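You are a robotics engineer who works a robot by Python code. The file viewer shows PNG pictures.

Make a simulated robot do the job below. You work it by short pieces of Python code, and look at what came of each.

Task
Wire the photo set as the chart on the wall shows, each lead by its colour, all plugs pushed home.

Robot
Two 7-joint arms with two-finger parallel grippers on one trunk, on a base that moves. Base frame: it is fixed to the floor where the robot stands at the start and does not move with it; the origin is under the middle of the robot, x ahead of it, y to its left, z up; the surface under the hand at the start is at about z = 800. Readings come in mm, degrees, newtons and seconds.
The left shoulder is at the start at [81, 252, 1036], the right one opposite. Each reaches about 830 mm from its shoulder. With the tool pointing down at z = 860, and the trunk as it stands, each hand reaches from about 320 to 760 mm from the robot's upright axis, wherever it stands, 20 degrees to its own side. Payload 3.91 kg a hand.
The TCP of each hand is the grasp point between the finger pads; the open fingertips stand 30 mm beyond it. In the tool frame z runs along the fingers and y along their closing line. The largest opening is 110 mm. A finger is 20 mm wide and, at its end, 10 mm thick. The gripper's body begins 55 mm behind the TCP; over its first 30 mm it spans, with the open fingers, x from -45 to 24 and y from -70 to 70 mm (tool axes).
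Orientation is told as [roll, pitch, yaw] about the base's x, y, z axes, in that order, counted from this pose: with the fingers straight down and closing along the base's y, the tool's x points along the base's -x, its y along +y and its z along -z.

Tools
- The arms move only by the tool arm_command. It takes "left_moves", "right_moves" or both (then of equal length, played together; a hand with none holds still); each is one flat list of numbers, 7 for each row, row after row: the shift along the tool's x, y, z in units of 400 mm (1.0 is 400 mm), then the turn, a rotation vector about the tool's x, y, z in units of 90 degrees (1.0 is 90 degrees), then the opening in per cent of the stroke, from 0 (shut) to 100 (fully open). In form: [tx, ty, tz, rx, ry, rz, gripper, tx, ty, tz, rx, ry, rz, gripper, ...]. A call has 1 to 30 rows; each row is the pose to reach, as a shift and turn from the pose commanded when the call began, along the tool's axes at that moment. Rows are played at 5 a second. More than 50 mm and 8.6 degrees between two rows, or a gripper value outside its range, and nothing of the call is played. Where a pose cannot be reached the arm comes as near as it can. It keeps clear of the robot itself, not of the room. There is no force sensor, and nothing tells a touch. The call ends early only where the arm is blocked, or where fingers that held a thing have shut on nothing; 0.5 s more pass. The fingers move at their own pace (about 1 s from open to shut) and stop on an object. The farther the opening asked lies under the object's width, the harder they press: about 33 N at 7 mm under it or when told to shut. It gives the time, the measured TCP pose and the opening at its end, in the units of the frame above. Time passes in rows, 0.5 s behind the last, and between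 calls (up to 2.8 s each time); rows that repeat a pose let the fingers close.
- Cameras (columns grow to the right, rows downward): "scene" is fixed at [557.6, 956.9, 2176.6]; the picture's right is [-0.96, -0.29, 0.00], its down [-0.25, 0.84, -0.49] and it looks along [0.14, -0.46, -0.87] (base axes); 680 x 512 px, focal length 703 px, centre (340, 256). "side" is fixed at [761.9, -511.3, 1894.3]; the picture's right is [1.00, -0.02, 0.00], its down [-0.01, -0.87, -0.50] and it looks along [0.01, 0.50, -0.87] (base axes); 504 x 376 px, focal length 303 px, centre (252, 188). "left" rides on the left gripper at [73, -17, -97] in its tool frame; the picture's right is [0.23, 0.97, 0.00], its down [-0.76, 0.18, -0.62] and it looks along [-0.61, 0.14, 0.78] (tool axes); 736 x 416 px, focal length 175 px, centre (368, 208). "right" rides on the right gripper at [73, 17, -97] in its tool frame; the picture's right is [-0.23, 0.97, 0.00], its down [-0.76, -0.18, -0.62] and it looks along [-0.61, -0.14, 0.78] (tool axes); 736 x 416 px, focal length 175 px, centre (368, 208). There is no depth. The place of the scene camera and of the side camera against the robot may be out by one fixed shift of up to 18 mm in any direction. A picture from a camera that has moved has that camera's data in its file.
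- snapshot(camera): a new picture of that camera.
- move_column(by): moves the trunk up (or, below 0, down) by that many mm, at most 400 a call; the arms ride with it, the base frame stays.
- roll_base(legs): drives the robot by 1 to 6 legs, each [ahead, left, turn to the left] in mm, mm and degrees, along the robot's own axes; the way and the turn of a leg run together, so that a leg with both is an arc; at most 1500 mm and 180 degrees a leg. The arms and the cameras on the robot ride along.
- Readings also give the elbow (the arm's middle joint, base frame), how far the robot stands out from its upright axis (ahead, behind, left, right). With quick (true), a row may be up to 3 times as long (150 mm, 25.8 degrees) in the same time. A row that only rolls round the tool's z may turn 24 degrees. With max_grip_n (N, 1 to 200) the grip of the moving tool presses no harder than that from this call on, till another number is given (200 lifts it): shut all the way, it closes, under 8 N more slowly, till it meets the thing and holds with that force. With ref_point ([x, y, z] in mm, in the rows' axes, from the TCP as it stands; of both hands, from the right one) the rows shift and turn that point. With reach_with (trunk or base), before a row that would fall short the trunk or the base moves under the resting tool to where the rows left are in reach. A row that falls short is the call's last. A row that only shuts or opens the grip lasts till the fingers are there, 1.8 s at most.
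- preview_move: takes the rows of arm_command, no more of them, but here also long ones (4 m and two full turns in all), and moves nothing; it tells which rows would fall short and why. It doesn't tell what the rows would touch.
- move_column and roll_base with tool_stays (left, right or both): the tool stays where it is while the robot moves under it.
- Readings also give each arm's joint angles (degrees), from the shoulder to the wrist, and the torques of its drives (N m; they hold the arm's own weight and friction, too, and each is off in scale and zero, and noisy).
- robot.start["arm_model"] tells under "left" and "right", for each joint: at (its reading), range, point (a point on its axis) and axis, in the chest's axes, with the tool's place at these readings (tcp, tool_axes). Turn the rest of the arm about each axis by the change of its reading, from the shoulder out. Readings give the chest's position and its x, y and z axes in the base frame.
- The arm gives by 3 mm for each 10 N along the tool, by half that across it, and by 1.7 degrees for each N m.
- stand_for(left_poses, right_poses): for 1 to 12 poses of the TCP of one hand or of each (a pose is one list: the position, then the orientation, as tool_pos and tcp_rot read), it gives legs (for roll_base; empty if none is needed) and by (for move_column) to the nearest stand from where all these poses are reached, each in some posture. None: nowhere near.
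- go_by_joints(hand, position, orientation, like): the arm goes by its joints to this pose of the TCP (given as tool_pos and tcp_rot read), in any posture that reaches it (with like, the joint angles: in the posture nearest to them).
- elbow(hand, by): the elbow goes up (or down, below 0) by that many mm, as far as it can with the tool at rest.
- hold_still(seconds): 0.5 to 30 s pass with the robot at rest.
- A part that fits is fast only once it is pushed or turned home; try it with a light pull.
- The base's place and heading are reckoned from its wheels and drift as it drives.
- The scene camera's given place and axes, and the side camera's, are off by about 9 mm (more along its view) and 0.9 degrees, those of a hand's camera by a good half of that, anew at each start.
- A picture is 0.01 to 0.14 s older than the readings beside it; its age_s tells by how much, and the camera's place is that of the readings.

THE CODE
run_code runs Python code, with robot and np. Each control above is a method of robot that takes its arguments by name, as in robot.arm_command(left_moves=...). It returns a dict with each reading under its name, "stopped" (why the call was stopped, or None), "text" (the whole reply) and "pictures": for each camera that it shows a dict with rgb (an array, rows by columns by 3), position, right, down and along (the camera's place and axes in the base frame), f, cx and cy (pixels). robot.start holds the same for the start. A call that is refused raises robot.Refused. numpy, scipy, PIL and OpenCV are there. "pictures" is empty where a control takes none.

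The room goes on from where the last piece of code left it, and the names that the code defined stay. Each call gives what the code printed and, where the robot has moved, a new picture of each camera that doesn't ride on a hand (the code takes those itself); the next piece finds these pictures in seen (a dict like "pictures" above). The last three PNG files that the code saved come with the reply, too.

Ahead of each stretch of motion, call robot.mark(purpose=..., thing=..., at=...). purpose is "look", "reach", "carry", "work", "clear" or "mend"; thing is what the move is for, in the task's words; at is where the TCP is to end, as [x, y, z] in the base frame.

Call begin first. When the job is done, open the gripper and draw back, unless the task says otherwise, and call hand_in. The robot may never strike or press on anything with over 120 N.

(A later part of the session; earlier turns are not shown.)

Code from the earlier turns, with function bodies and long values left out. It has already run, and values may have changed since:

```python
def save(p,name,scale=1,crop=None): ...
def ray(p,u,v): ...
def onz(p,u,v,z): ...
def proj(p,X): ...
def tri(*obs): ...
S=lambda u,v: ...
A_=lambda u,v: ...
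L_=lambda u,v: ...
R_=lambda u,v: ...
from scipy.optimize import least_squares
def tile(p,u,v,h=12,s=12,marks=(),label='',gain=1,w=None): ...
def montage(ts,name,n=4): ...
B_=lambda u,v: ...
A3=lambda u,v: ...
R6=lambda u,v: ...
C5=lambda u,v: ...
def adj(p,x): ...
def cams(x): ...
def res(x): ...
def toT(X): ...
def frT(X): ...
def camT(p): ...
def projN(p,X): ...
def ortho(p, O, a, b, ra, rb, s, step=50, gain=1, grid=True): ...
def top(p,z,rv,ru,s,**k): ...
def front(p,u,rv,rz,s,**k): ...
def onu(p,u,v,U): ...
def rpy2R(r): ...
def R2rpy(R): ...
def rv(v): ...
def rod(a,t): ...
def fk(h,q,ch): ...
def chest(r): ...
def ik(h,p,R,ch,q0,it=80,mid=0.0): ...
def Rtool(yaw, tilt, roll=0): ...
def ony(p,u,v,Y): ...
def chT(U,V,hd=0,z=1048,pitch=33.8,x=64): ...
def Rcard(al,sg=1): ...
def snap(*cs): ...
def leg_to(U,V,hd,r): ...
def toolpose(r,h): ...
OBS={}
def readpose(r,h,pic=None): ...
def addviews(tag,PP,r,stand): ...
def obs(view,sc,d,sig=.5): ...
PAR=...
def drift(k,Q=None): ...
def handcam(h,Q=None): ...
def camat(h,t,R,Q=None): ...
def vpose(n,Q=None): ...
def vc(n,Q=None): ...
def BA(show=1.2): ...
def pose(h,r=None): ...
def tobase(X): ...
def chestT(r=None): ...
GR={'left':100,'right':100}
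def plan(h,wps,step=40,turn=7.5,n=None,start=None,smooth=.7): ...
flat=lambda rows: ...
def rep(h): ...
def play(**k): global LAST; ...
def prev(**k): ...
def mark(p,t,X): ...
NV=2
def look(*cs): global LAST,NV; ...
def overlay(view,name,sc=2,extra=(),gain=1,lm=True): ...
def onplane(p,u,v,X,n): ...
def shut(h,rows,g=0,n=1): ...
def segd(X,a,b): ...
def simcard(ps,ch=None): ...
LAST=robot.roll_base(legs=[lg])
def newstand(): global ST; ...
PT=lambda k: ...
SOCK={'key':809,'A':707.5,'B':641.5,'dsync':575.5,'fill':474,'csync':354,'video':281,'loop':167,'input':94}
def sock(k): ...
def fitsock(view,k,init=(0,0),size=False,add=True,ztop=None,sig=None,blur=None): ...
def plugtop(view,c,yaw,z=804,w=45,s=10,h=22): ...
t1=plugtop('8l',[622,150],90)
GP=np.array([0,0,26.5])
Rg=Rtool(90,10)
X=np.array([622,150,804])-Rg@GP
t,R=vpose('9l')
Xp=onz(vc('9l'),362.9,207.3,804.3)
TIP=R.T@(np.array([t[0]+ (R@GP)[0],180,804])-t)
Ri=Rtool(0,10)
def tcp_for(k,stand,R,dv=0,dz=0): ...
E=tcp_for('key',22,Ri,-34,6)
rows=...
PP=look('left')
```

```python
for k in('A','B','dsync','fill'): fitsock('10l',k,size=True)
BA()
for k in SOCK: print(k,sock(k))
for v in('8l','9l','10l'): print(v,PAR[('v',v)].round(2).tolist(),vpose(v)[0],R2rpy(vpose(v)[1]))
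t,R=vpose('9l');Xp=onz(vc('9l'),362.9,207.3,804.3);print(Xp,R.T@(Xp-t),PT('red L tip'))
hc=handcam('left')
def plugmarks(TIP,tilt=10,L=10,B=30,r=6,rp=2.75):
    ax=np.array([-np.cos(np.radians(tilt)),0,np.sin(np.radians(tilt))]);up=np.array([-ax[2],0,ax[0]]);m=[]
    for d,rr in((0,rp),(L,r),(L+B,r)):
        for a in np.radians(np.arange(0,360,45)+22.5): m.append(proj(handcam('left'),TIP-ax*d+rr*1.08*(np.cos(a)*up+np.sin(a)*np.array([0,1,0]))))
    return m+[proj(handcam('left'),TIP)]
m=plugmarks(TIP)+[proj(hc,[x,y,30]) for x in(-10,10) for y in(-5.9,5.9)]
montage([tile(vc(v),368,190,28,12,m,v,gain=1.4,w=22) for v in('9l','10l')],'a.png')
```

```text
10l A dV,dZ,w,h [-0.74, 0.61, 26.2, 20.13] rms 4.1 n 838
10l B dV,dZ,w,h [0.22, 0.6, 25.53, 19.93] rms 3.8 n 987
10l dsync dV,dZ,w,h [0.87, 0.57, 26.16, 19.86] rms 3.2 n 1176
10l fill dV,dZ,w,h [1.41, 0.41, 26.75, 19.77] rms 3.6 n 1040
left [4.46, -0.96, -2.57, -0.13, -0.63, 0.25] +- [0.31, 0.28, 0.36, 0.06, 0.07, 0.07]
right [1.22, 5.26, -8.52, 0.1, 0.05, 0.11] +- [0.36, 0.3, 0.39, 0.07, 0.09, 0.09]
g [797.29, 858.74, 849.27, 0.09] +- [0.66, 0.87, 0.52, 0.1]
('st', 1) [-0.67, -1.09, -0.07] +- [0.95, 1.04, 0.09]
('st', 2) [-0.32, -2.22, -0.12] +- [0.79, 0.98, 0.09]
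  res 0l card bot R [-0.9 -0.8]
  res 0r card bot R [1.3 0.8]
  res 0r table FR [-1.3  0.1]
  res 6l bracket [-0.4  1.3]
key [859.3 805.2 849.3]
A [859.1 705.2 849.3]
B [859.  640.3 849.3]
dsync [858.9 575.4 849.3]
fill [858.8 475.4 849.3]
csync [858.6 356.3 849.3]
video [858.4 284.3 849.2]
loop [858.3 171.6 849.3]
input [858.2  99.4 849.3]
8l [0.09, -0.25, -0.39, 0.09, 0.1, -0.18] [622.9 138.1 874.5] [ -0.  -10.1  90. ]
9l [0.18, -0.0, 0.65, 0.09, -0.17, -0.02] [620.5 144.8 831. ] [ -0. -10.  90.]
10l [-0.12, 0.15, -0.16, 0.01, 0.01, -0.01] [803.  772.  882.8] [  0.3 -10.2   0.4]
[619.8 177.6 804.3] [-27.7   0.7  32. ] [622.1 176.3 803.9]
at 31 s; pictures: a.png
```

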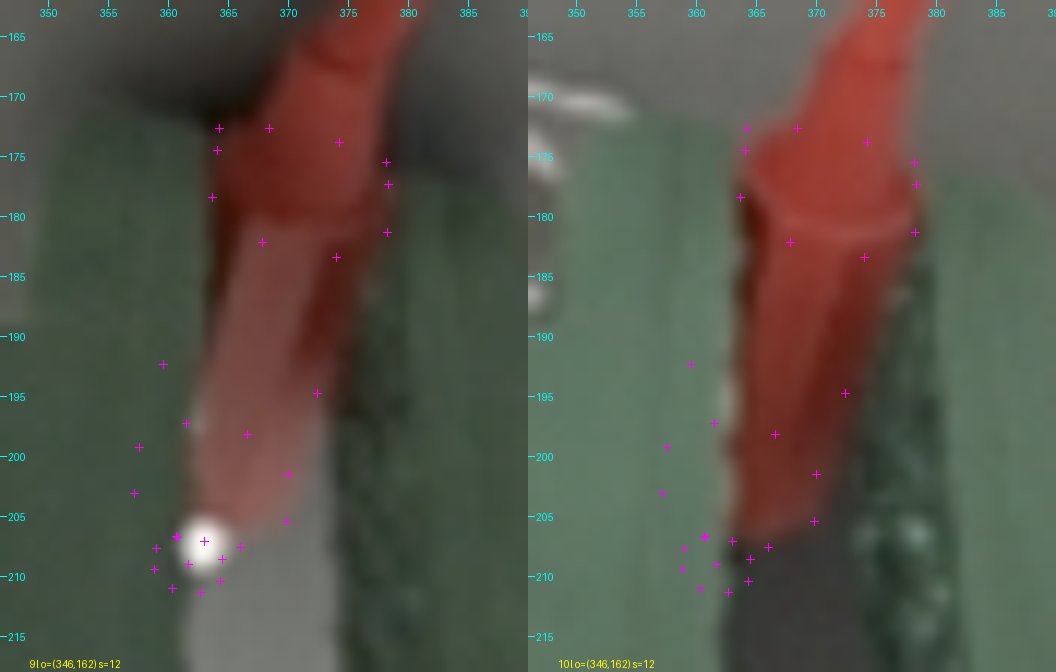

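```python
BW,BH=26,20
TIP=np.array([-30,0,32.6])
def solveview(v):
    ks=[k for vv,k in OBS if vv==v and ('p',k) in PAR];O=np.array([OBS[(v,k)] for k in ks]);X=np.array([PT(k) for k in ks])
    def f(e):
        PAR[('v',v)]=e;u,w,_=projN(vc(v),X);return np.r_[(u-O[:,0])/O[:,2],(w-O[:,1])/O[:,2],e/np.array([.5]*3+[.1]*3)]
    s=least_squares(f,np.zeros(6));PAR[('v',v)]=s.x;print('view corr',s.x.round(2).tolist(),'res',s.fun[:-6].round(1))
def tiperr(v,k):
    t,R=vpose(v);e=t+R@TIP-sock(k);print('tip - socket',e.round(2).tolist(),'rpy',R2rpy(R));return e
def closeup(v,k,name='a.png',marks=None):
    c=vc(v);m=[proj(c,sock(k)+[0,a,b]) for a in(-13,-6.5,0,6.5,13) for b in(-10,0,10) if abs(a)==13 or b or not a]
    montage([tile(c,368,200,32,11,m+(marks or []),v,gain=1.4,w=30),tile(c,368,200,32,11,[],v,gain=1.4,w=30)],name)
E=tcp_for('key',4,Ri);p,R=vpose('10l')
rows,_=plan('left',[(E+[-8,-3,0],Ri),(E,Ri)],step=14,start=(p,R))
play(left=rows)
look('left');v=f'{NV}l'
for k in('A','B','dsync'): fitsock(v,k)
solveview(v);tiperr(v,'key');closeup(v,'key',marks=[proj(handcam('left'),TIP)])
```

```text
left t 32.5 T [819.4 805.  875.6] rpy [ 0.  -9.9 -0.1] gap 11.8 q [  95.   85. -114.   86.  -93.   50. -159.] stopped None
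["left joints allow a turn about the tool's z of: [10.0, -330.0]"]
view 11
11l A dV,dZ,w,h [0.69, -0.1, 26.0, 20.0] rms 4.5 n 1053
11l B dV,dZ,w,h [0.68, -0.09, 26.0, 20.0] rms 4.1 n 1259
11l dsync dV,dZ,w,h [0.73, -0.04, 26.0, 20.0] rms 3.7 n 1510
view corr [-0.06, -0.56, 0.15, 0.0, -0.0, -0.01] res [-0.4 -0.1  0.2  0.   0.1 -0.1]
tip - socket [-4.46, -0.64, -0.41] rpy [ 0.  -9.8 -0.1]
at 32 s; pictures: scene, side, a.png
```

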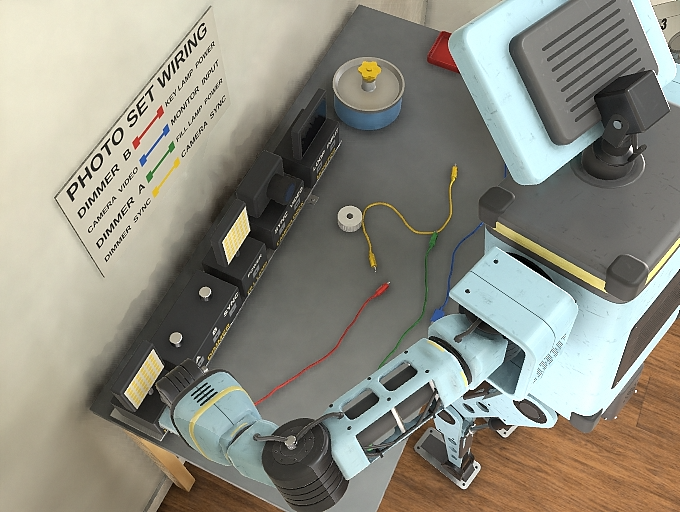

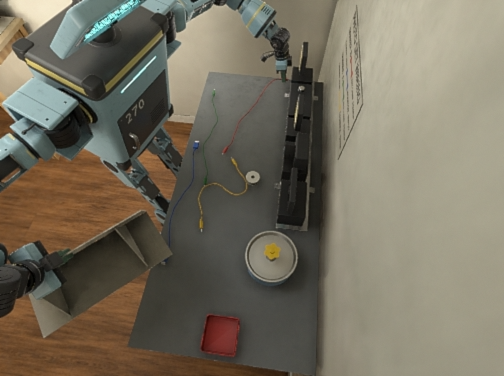

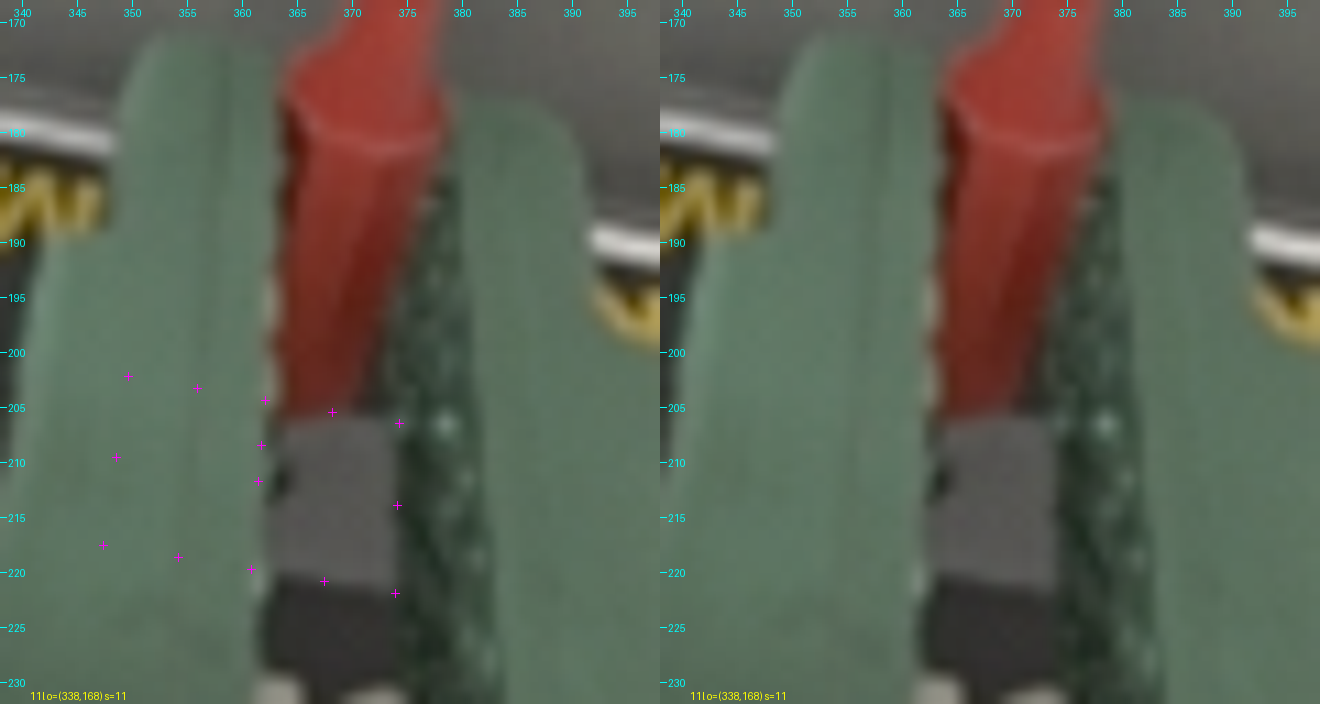

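```python
def shift(h,ds,g=None):
    p,R=pose(h);return [list(R.T@np.array(d,float)/400)+[0,0,0,GR[h] if g is None else g] for d in ds]
def check(k,ks,name='a.png'):
    look('left');v=f'{NV}l'
    for kk in ks: fitsock(v,kk)
    solveview(v);e=tiperr(v,k);closeup(v,k,name,marks=[proj(handcam('left'),TIP)]);print('torques',LAST['left_joint torques']);return e
print(LAST['left_joint torques'])
mark('work','red lead',tcp_for('key',-10,Ri))
play(left=shift('left',[[2,.7,.4],[5,.7,.4],[8.5,.7,.4]]))
e=check('key',('A','B','dsync'))
```

```text
[5.94, 3.03, 7.48, -1.86, 0.0, -0.65, 0.27]
left t 33.4 T [826.7 805.1 875.8] rpy [-0.1 -9.6 -0.1] gap 11.8 q [  95.   84. -114.   84.  -91.   50. -160.] stopped None
["left joints allow a turn about the tool's z of: [10.0, -330.0]"]
view 12
12l A dV,dZ,w,h [-0.18, -0.51, 26.0, 20.0] rms 4.7 n 1099
12l B dV,dZ,w,h [-0.32, -0.39, 26.0, 20.0] rms 4.3 n 1321
12l dsync dV,dZ,w,h [-0.37, -0.25, 26.0, 20.0] rms 3.6 n 1596
view corr [0.27, -0.03, 0.19, 0.03, -0.01, -0.0] res [-0.2 -0.   0.1  0.5  0.1 -0.4]
tip - socket [2.87, -0.2, -0.97] rpy [-0.  -9.6 -0.1]
torques [7.31, 2.72, 8.51, -2.45, -0.04, -1.16, 0.27]
at 33 s; pictures: scene, side, a.png
```

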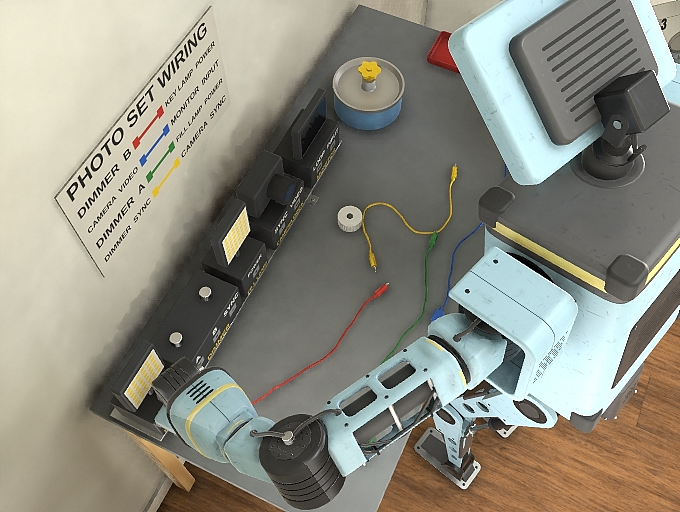

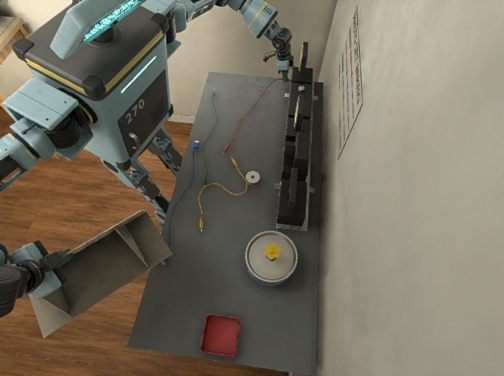

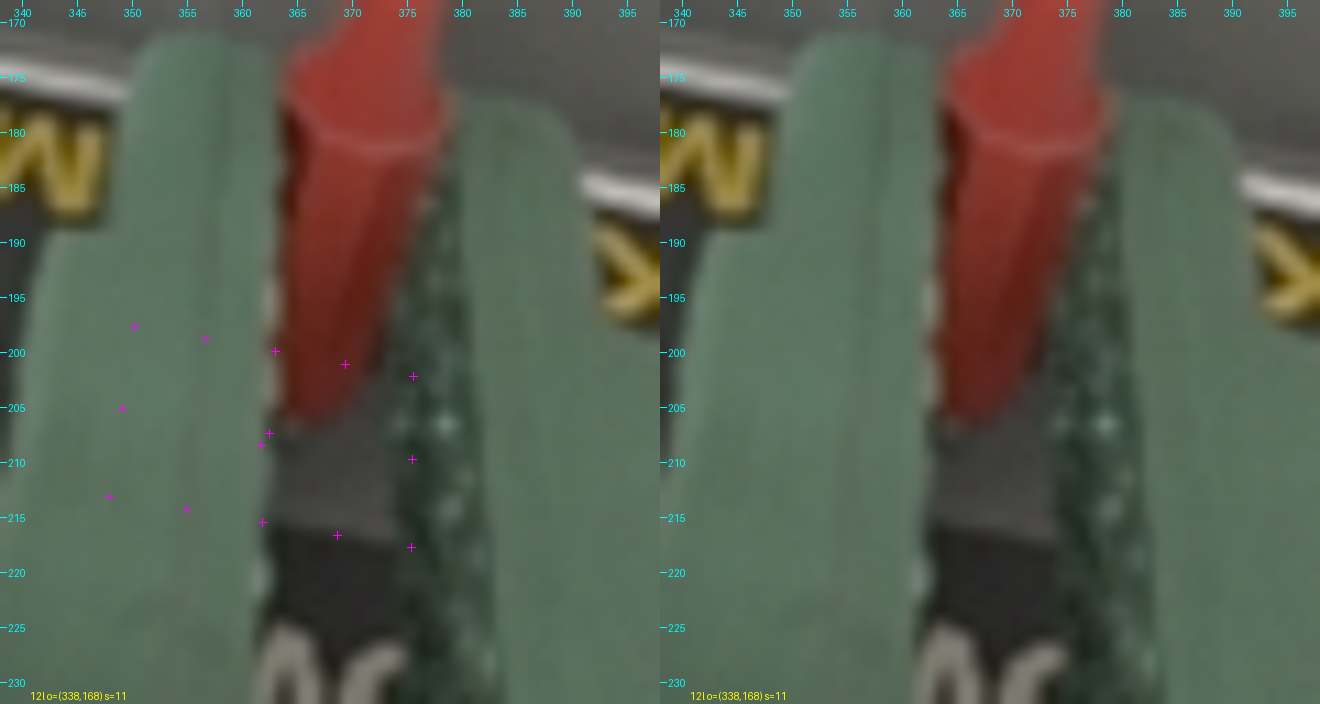

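```python
TAU0=np.array([5.94, 3.03, 7.48, -1.86, 0.0, -0.65, 0.27])
def force(h='left'):
    p,R,pt,ax=fk(h,LAST[h+'_joint angles'],chestT());J=np.cross(ax,(p+R@TIP-pt)/1000)
    w=1/np.array([.7,.7,.5,.4,.12,.1,.05]);d=np.array(LAST[h+'_joint torques'])-TAU0
    F=np.linalg.lstsq(J*w[:,None],d*w,rcond=None)[0];print('force on socket',F);return F
force()
play(left=shift('left',[[3,.2,.5],[6.5,.2,.7],[10,.2,.7]]))
e=check('key',('A','B','dsync'));force()
```

```text
force on socket [ 2.1 -0.   1.2]
left t 34.2 T [832.2 804.2 876.3] rpy [-0.4 -8.7 -0.3] gap 11.8 q [  94.   82. -113.   82.  -89.   51. -162.] stopped None
["left joints allow a turn about the tool's z of: [10.0, -330.0]"]
view 13
13l A dV,dZ,w,h [-1.02, -0.12, 26.0, 20.0] rms 5.4 n 1103
13l B dV,dZ,w,h [-1.41, 0.05, 26.0, 20.0] rms 4.3 n 1320
13l dsync dV,dZ,w,h [-1.96, 0.32, 26.0, 20.0] rms 4.3 n 1601
view corr [0.59, 0.38, -0.41, 0.15, -0.0, 0.07] res [-0.  -0.5  0.6  0.5  0.1 -0.5]
tip - socket [7.7, -0.37, -1.49] rpy [-0.2 -8.6 -0.2]
torques [10.71, 1.15, 11.95, -5.14, -0.66, -3.54, 0.3]
force on socket [14.6  1.4 -0.8]
at 34 s; pictures: scene, side, a.png
```

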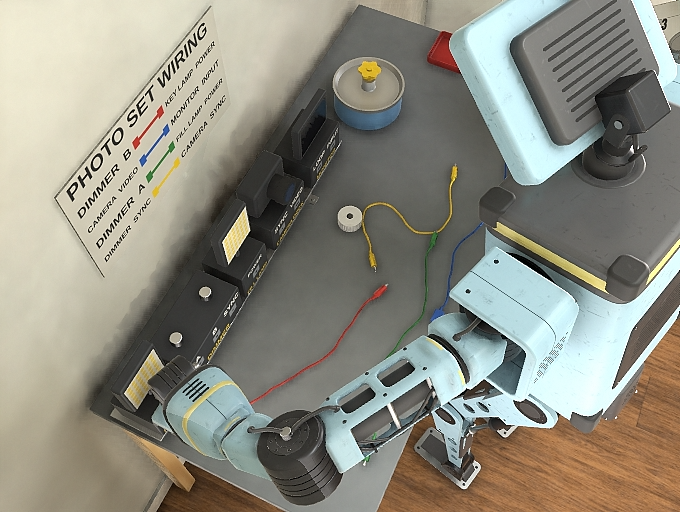

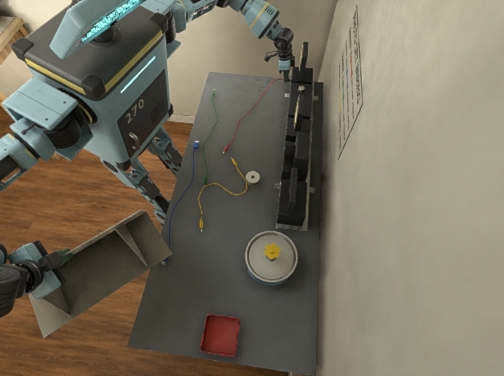

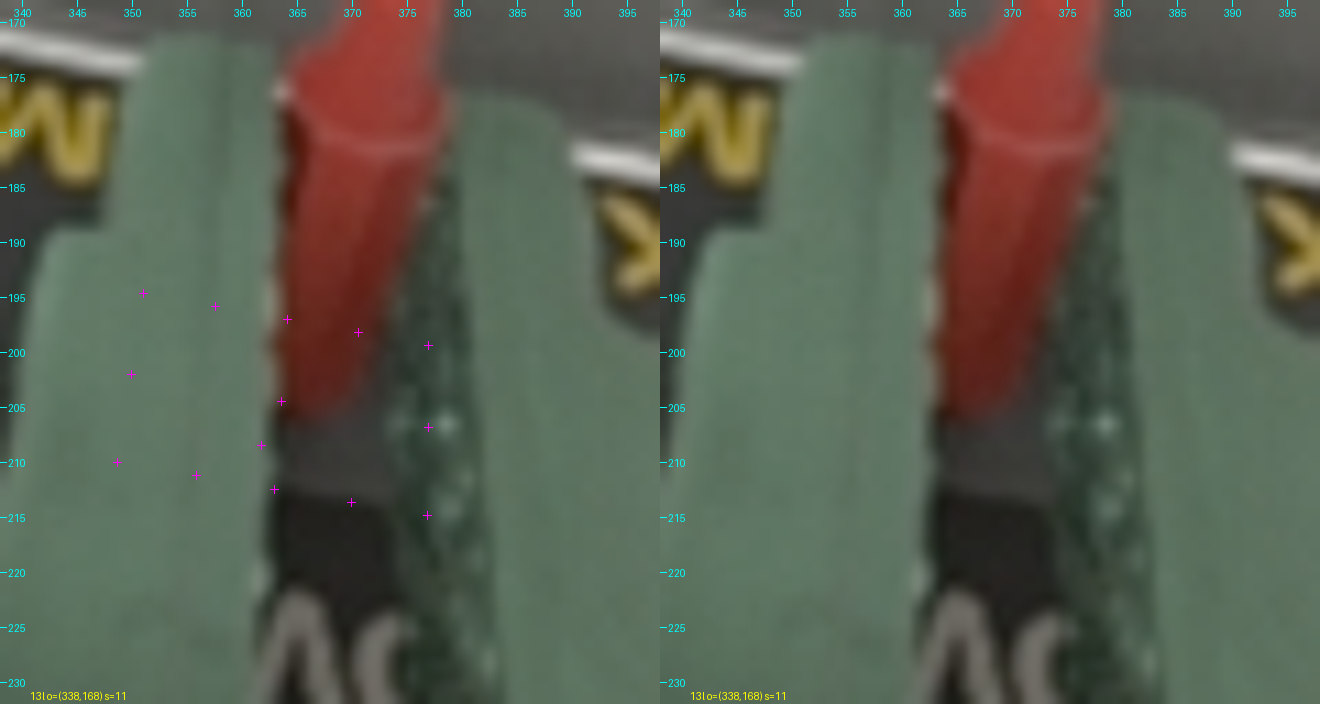

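```python
def push(ds,pitch=0,h='left'):
    p,R=pose(h);rows=[]
    for i,d in enumerate(ds):
        w=R.T@np.array([0,-pitch*(i+1)/len(ds),0]);t=R.T@np.array(d,float)+TIP-rv(w)@TIP
        rows.append(list(t/400)+list(w/90)+[GR[h]])
    return rows
play(left=push([[2,0,.1],[4,0,.2]],1.5))
e=check('key',('A','B','dsync'));force()
```

```text
left t 34.8 T [834.9 806.2 874.9] rpy [ -0.2 -10.2  -0.3] gap 11.8 q [  94.   82. -113.   82.  -90.   49. -162.] stopped None
["left joints allow a turn about the tool's z of: [10.0, -330.0]"]
view 14
14l A dV,dZ,w,h [-0.5, -0.88, 26.0, 20.0] rms 5.1 n 1159
14l B dV,dZ,w,h [-0.83, -0.68, 26.0, 20.0] rms 4.4 n 1388
14l dsync dV,dZ,w,h [-1.14, -0.45, 26.0, 20.0] rms 4.1 n 1689
view corr [0.57, -0.02, 0.23, 0.07, -0.01, 0.02] res [-0.3 -0.2  0.4  0.8  0.2 -0.6]
tip - socket [11.63, -0.12, -1.06] rpy [ -0.2 -10.1  -0.3]
torques [10.73, 1.65, 11.86, -4.47, -0.8, -4.17, 0.27]
force on socket [18.4  1.  -4.1]
at 35 s; pictures: scene, side, a.png
```

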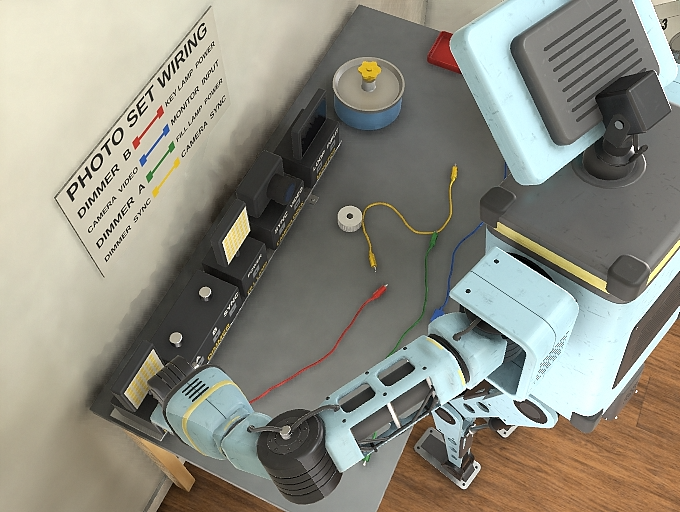

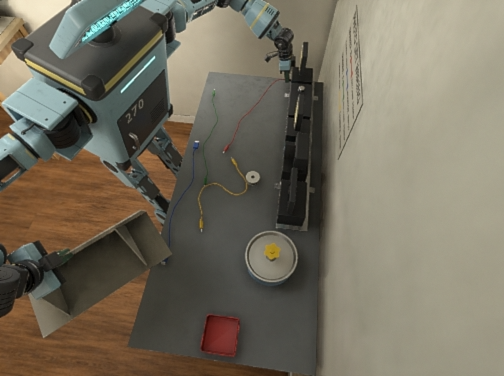

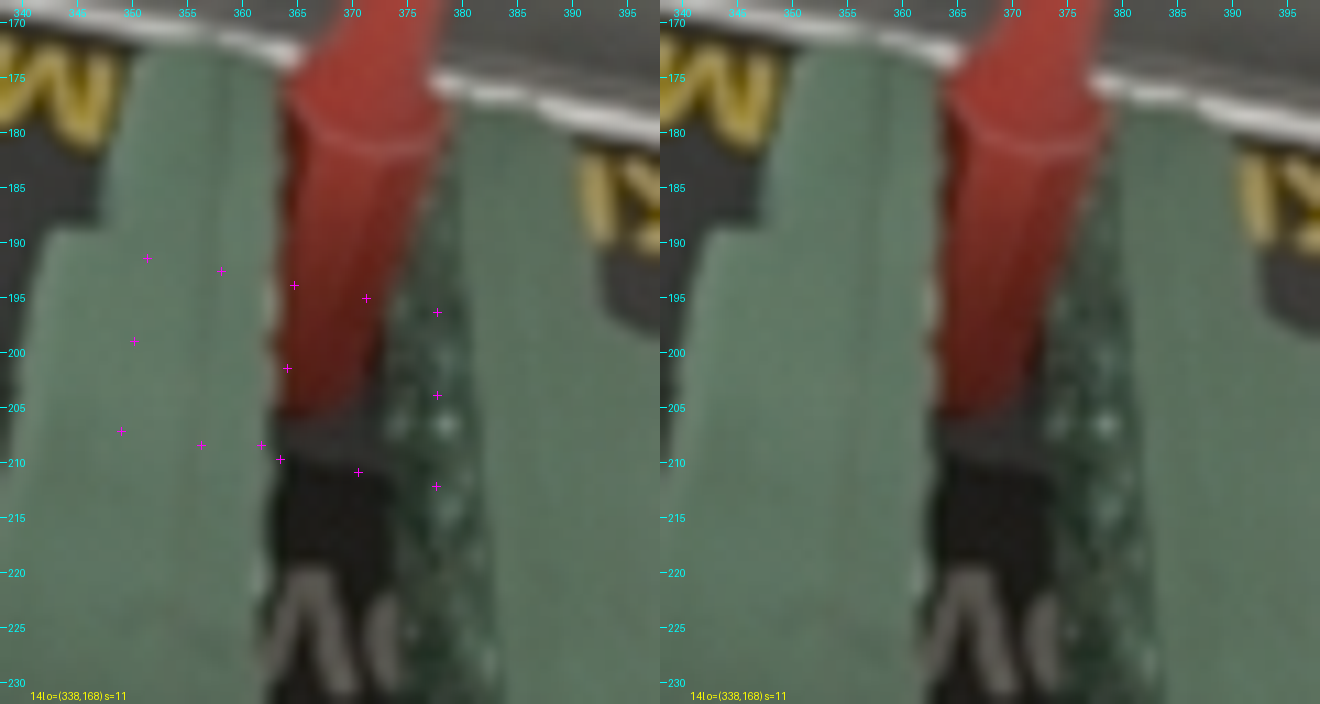

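```python
play(left=push([[2.5,0,.3]],.5))
e=check('key',('A','B','dsync'));force()
```

```text
left t 35.3 T [834.9 806.2 874.8] rpy [ -0.1 -10.2  -0.4] gap 11.8 q [  94.   82. -113.   82.  -90.   49. -162.] stopped None
["left joints allow a turn about the tool's z of: [10.0, -330.0]"]
view 15
15l A dV,dZ,w,h [-0.53, -1.48, 26.0, 20.0] rms 5.2 n 1152
15l B dV,dZ,w,h [-0.99, -1.61, 26.0, 20.0] rms 4.3 n 1378
15l dsync dV,dZ,w,h [-1.44, -1.69, 26.0, 20.0] rms 4.2 n 1667
view corr [0.57, 0.05, 0.66, -0.07, -0.02, 0.05] res [-0.   0.  -0.1  0.3  0.3  0. ]
tip - socket [11.65, -0.11, -0.71] rpy [ -0.2 -10.2  -0.3]
torques [11.9, 0.83, 13.25, -6.78, -1.09, -4.79, 0.28]
force on socket [22.3  2.7 -4. ]
at 35 s; pictures: scene, side, a.png
```

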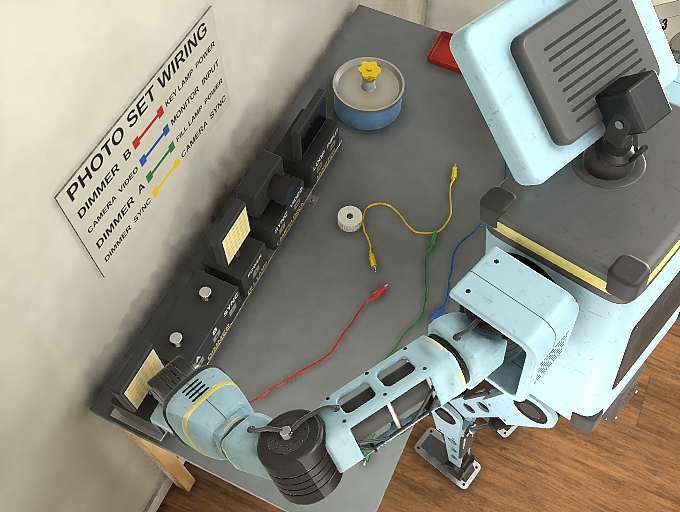

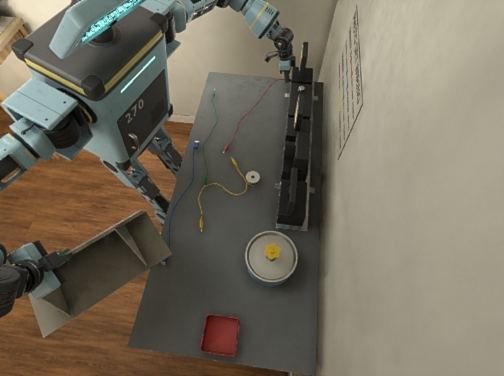

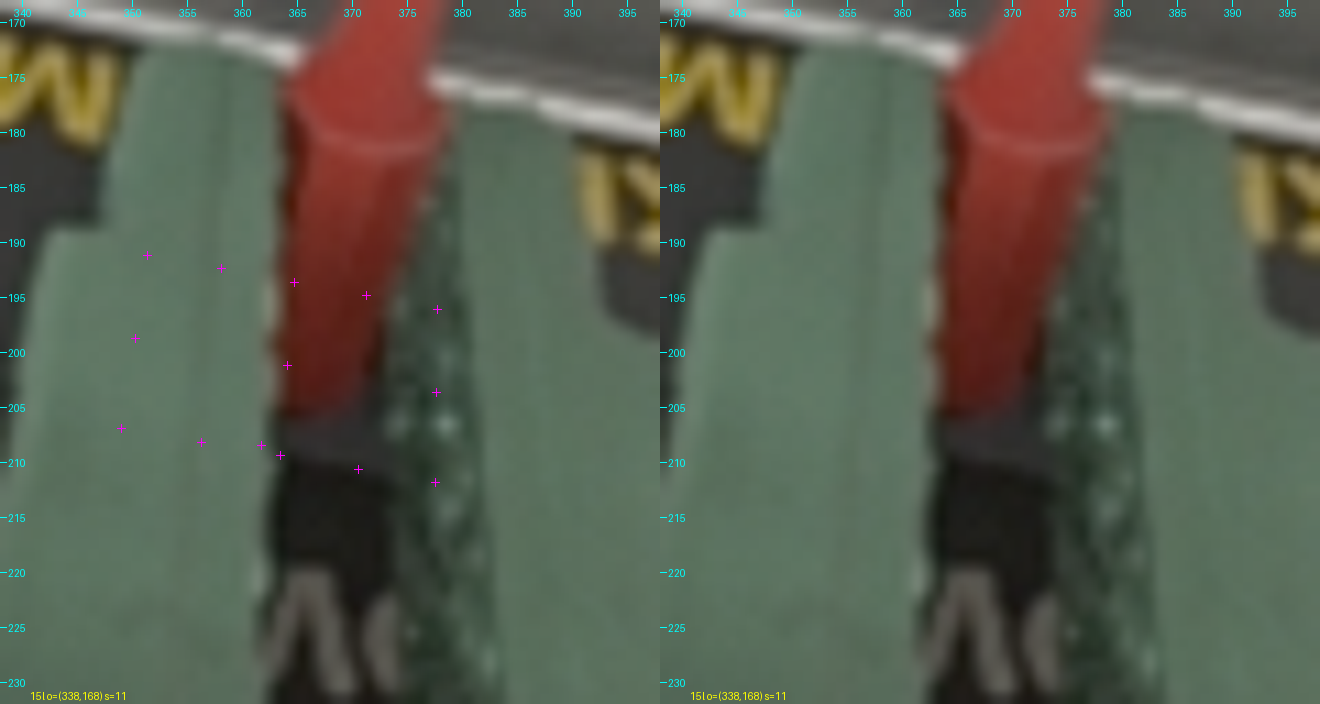

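```python
play(left=push([[-5,0,-.5],[-10.2,0,-1]],-2.2))
e=check('key',('A','B','dsync'));force()
look('scene','side')
montage([top(vc(f'{NV}scene'),804,(900,-200),(900,420),1.35),top(vc(f'{NV}side'),804,(900,-200),(900,420),1.35)],'b.png',1)
```

```text
left t 36.0 T [835.2 806.  875.2] rpy [-0.2 -9.5 -0.3] gap 11.8 q [  94.   82. -113.   82.  -90.   50. -162.] stopped None
["left joints allow a turn about the tool's z of: [10.0, -330.0]"]
view 16
16l A dV,dZ,w,h [-0.4, -1.26, 26.0, 20.0] rms 5.0 n 1144
16l B dV,dZ,w,h [-0.82, -1.19, 26.0, 20.0] rms 4.0 n 1373
16l dsync dV,dZ,w,h [-1.24, -1.07, 26.0, 20.0] rms 3.9 n 1666
view corr [0.61, -0.14, 0.46, 0.02, -0.02, 0.04] res [-0.3 -0.2  0.3  0.6  0.2 -0.3]
tip - socket [11.67, -0.16, -1.11] rpy [-0.2 -9.4 -0.2]
torques [6.94, 3.11, 8.23, -0.96, 0.1, -0.69, 0.28]
force on socket [-1.2 -1.   3.1]
view 17
at 36 s; pictures: scene, side, a.png, b.png
```

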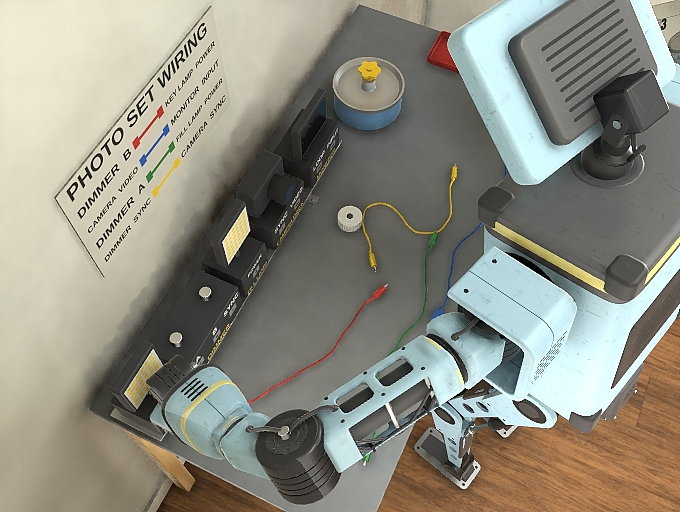

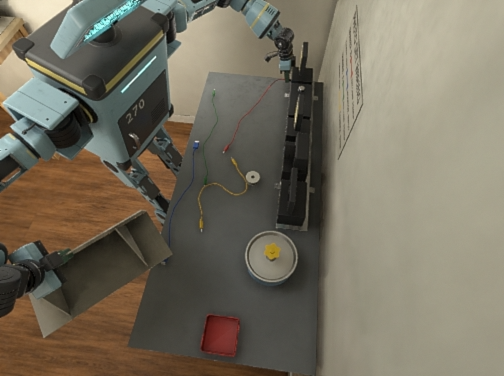

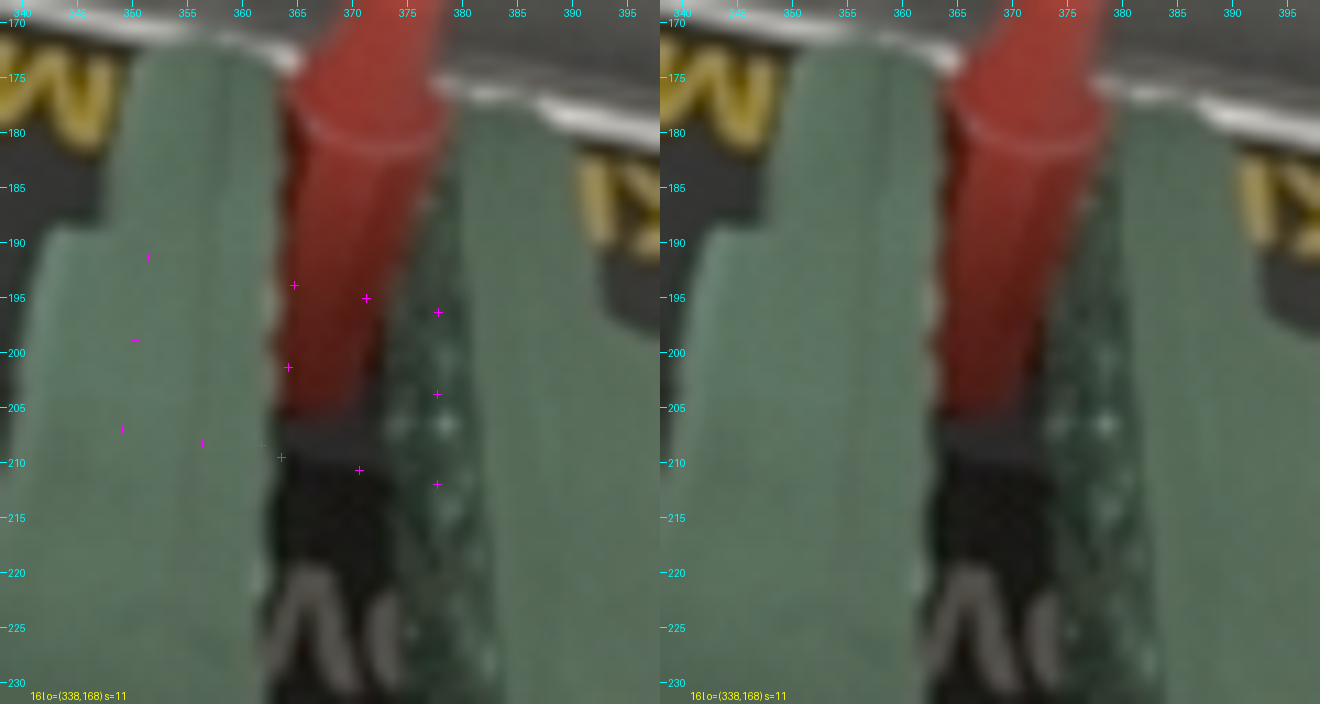

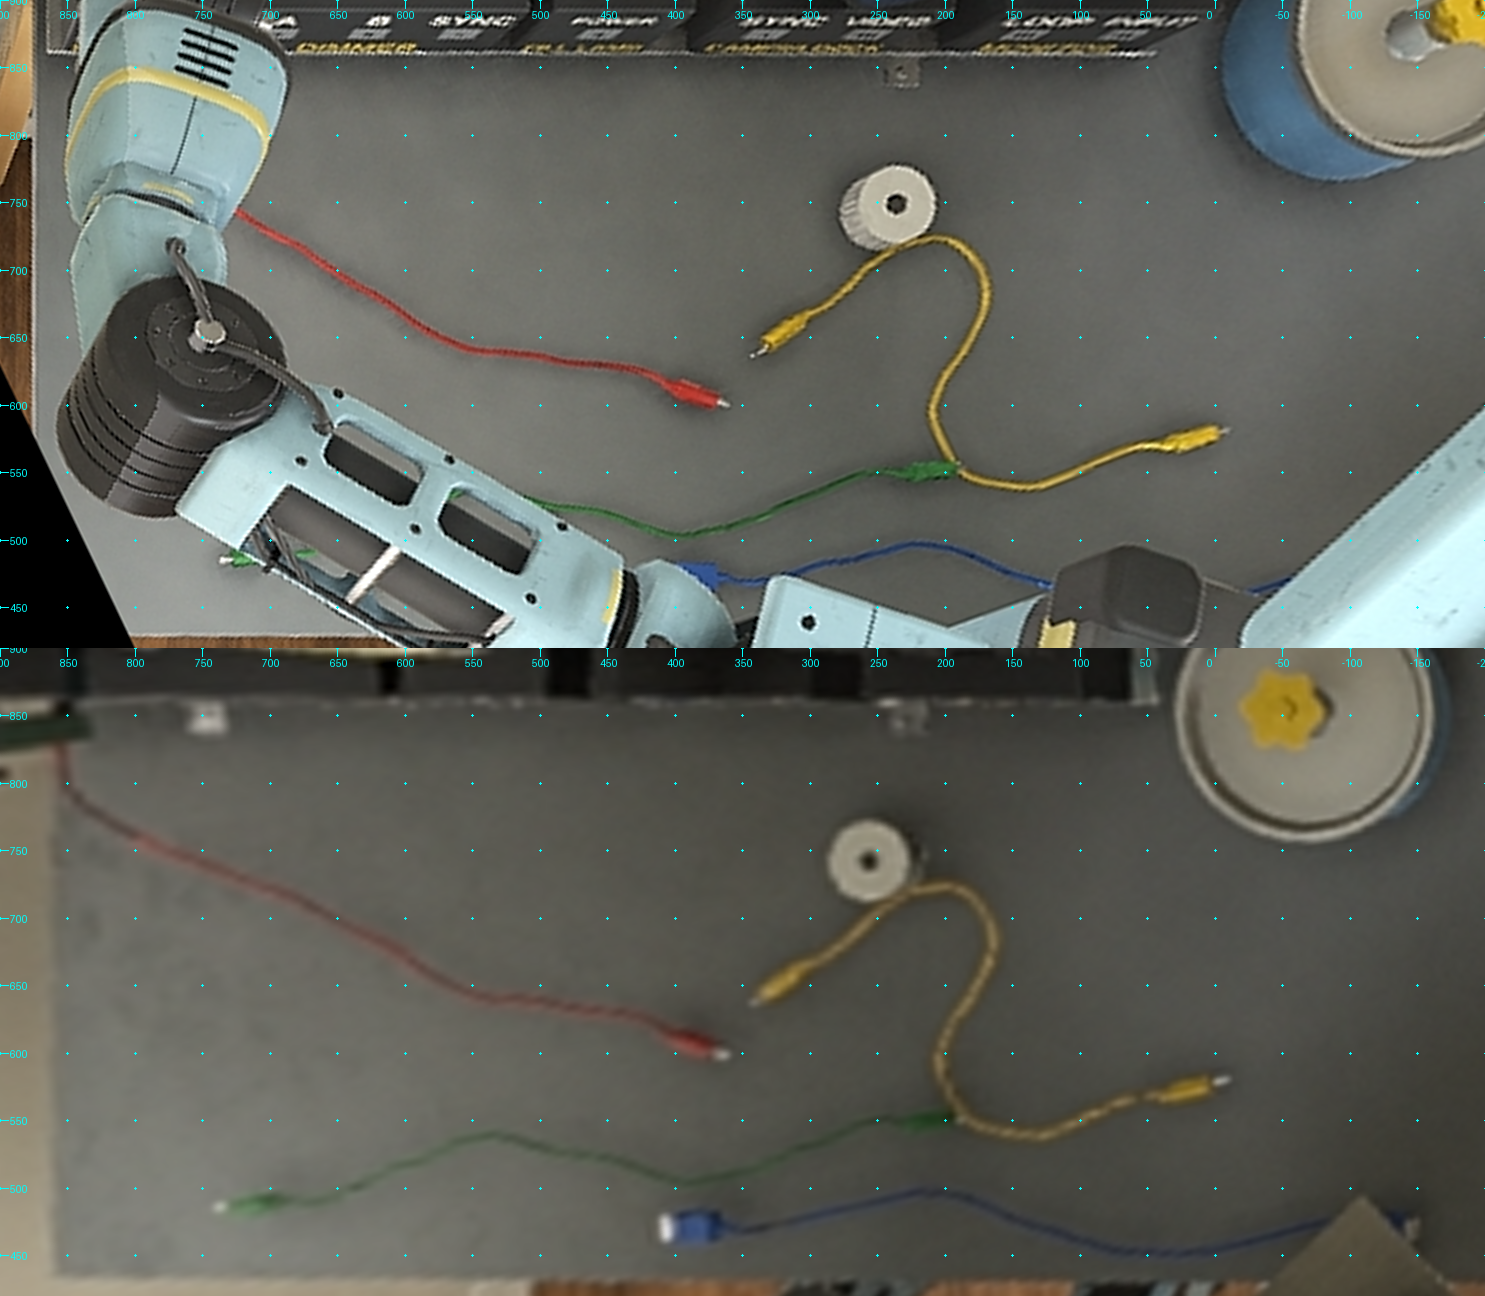

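```python
play(left=push([[-1.6,0,-.4]],0))
e=check('key',('A','B','dsync'));force()
def hover(c,yaw,tilt=10,up=45):
    R=Rtool(yaw,tilt);return np.array([c[0],c[1],804])-R@GP-up*R[:,2],R
c1=[609.5,388.5];H,Rh=hover(c1,-108)
p,R=pose('left')
GR['left']=26
rows,ps=plan('left',[(p+[-14,0,45],R,26),([720,690,935],Rtool(-20,10),30),(H+[5,40,25],Rtool(-100,10),32),(H,Rh,32)])
GR['left']=0
rows=[[0]*6+[26]]+rows
prev(left=rows)
```

```text
left t 36.4 T [835.1 806.  875.1] rpy [-0.2 -9.6 -0.2] gap 11.8 q [  94.   82. -113.   82.  -90.   50. -161.] stopped None
["left joints allow a turn about the tool's z of: [10.0, -330.0]"]
view 18
18l A dV,dZ,w,h [-0.09, -0.56, 26.0, 20.0] rms 4.8 n 1154
18l B dV,dZ,w,h [-0.34, -0.45, 26.0, 20.0] rms 4.1 n 1388
18l dsync dV,dZ,w,h [-0.51, -0.32, 26.0, 20.0] rms 3.8 n 1697
view corr [0.33, -0.18, 0.16, 0.04, -0.01, 0.01] res [-0.4 -0.   0.2  0.4  0.2 -0.3]
tip - socket [11.59, -0.09, -0.93] rpy [-0.1 -9.6 -0.2]
torques [6.16, 5.13, 7.57, -0.24, 0.35, 0.23, 0.25]
force on socket [-7.2 -1.2  7.3]
{'left': 20} every row is in reach
at 36 s; pictures: scene, side, a.png
```

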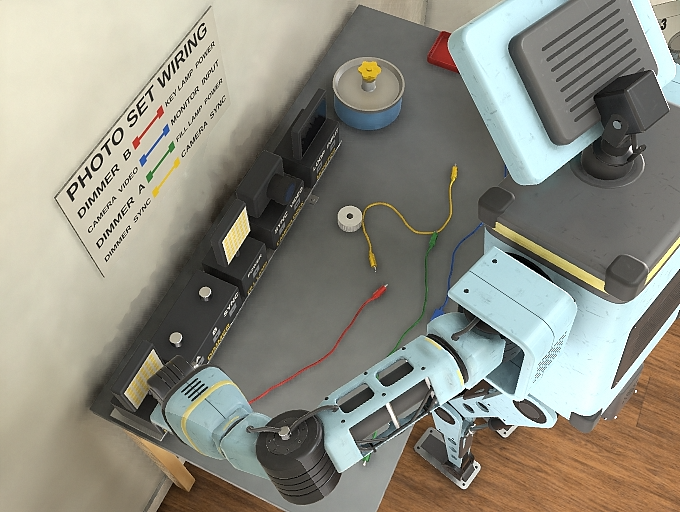

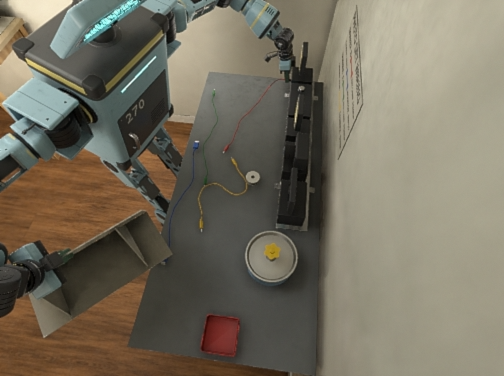

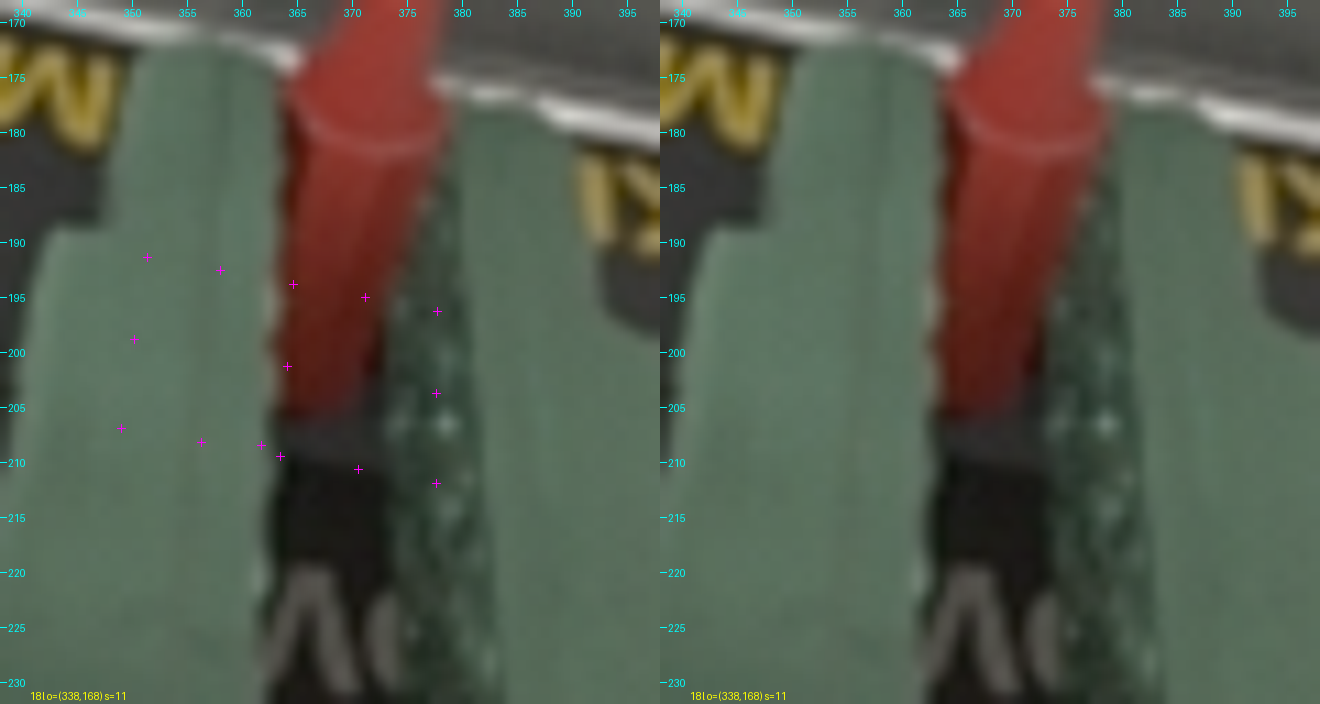

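```python
def release(thing,g=26,h='left'):
    mark('clear',thing,pose(h)[0]);play(**{h:[[0]*6+[g]]})
release('red lead');look('left');v0=f'{NV}l';closeup(v0,'key','b.png')
p,R=pose('left')
rows,ps=plan('left',[(p+[-14,0,45],R,26),([720,690,935],Rtool(-20,10),30),(H+[5,40,25],Rtool(-100,10),32),(H,Rh,32)])
mark('reach','red lead',H+45*Rh[:,2])
play(left=rows);print(H)
look('left');overlay(f'{NV}l','l.png',gain=1.2);plugtop(f'{NV}l',c1,-108).save('a.png')
```

```text
left t 37.0 T [831.3 804.1 876.8] rpy [-0.2 -9.6 -0.2] gap 28.6 q [  94.   83. -113.   83.  -90.   50. -161.] stopped None
["left joints allow a turn about the tool's z of: [10.0, -330.0]"]
view 19
left t 41.4 T [613.1 402.5 874.6] rpy [  -0.1   -9.7 -107.9] gap 34.7 q [ 111.   37. -140.  128. -116.   42. -173.] stopped None
["left joints allow a turn about the tool's z of: [0.0, -360.0]"]
[613.3 400.3 874.4]
view 20
at 41 s; pictures: scene, side, b.png, l.png, a.png
```

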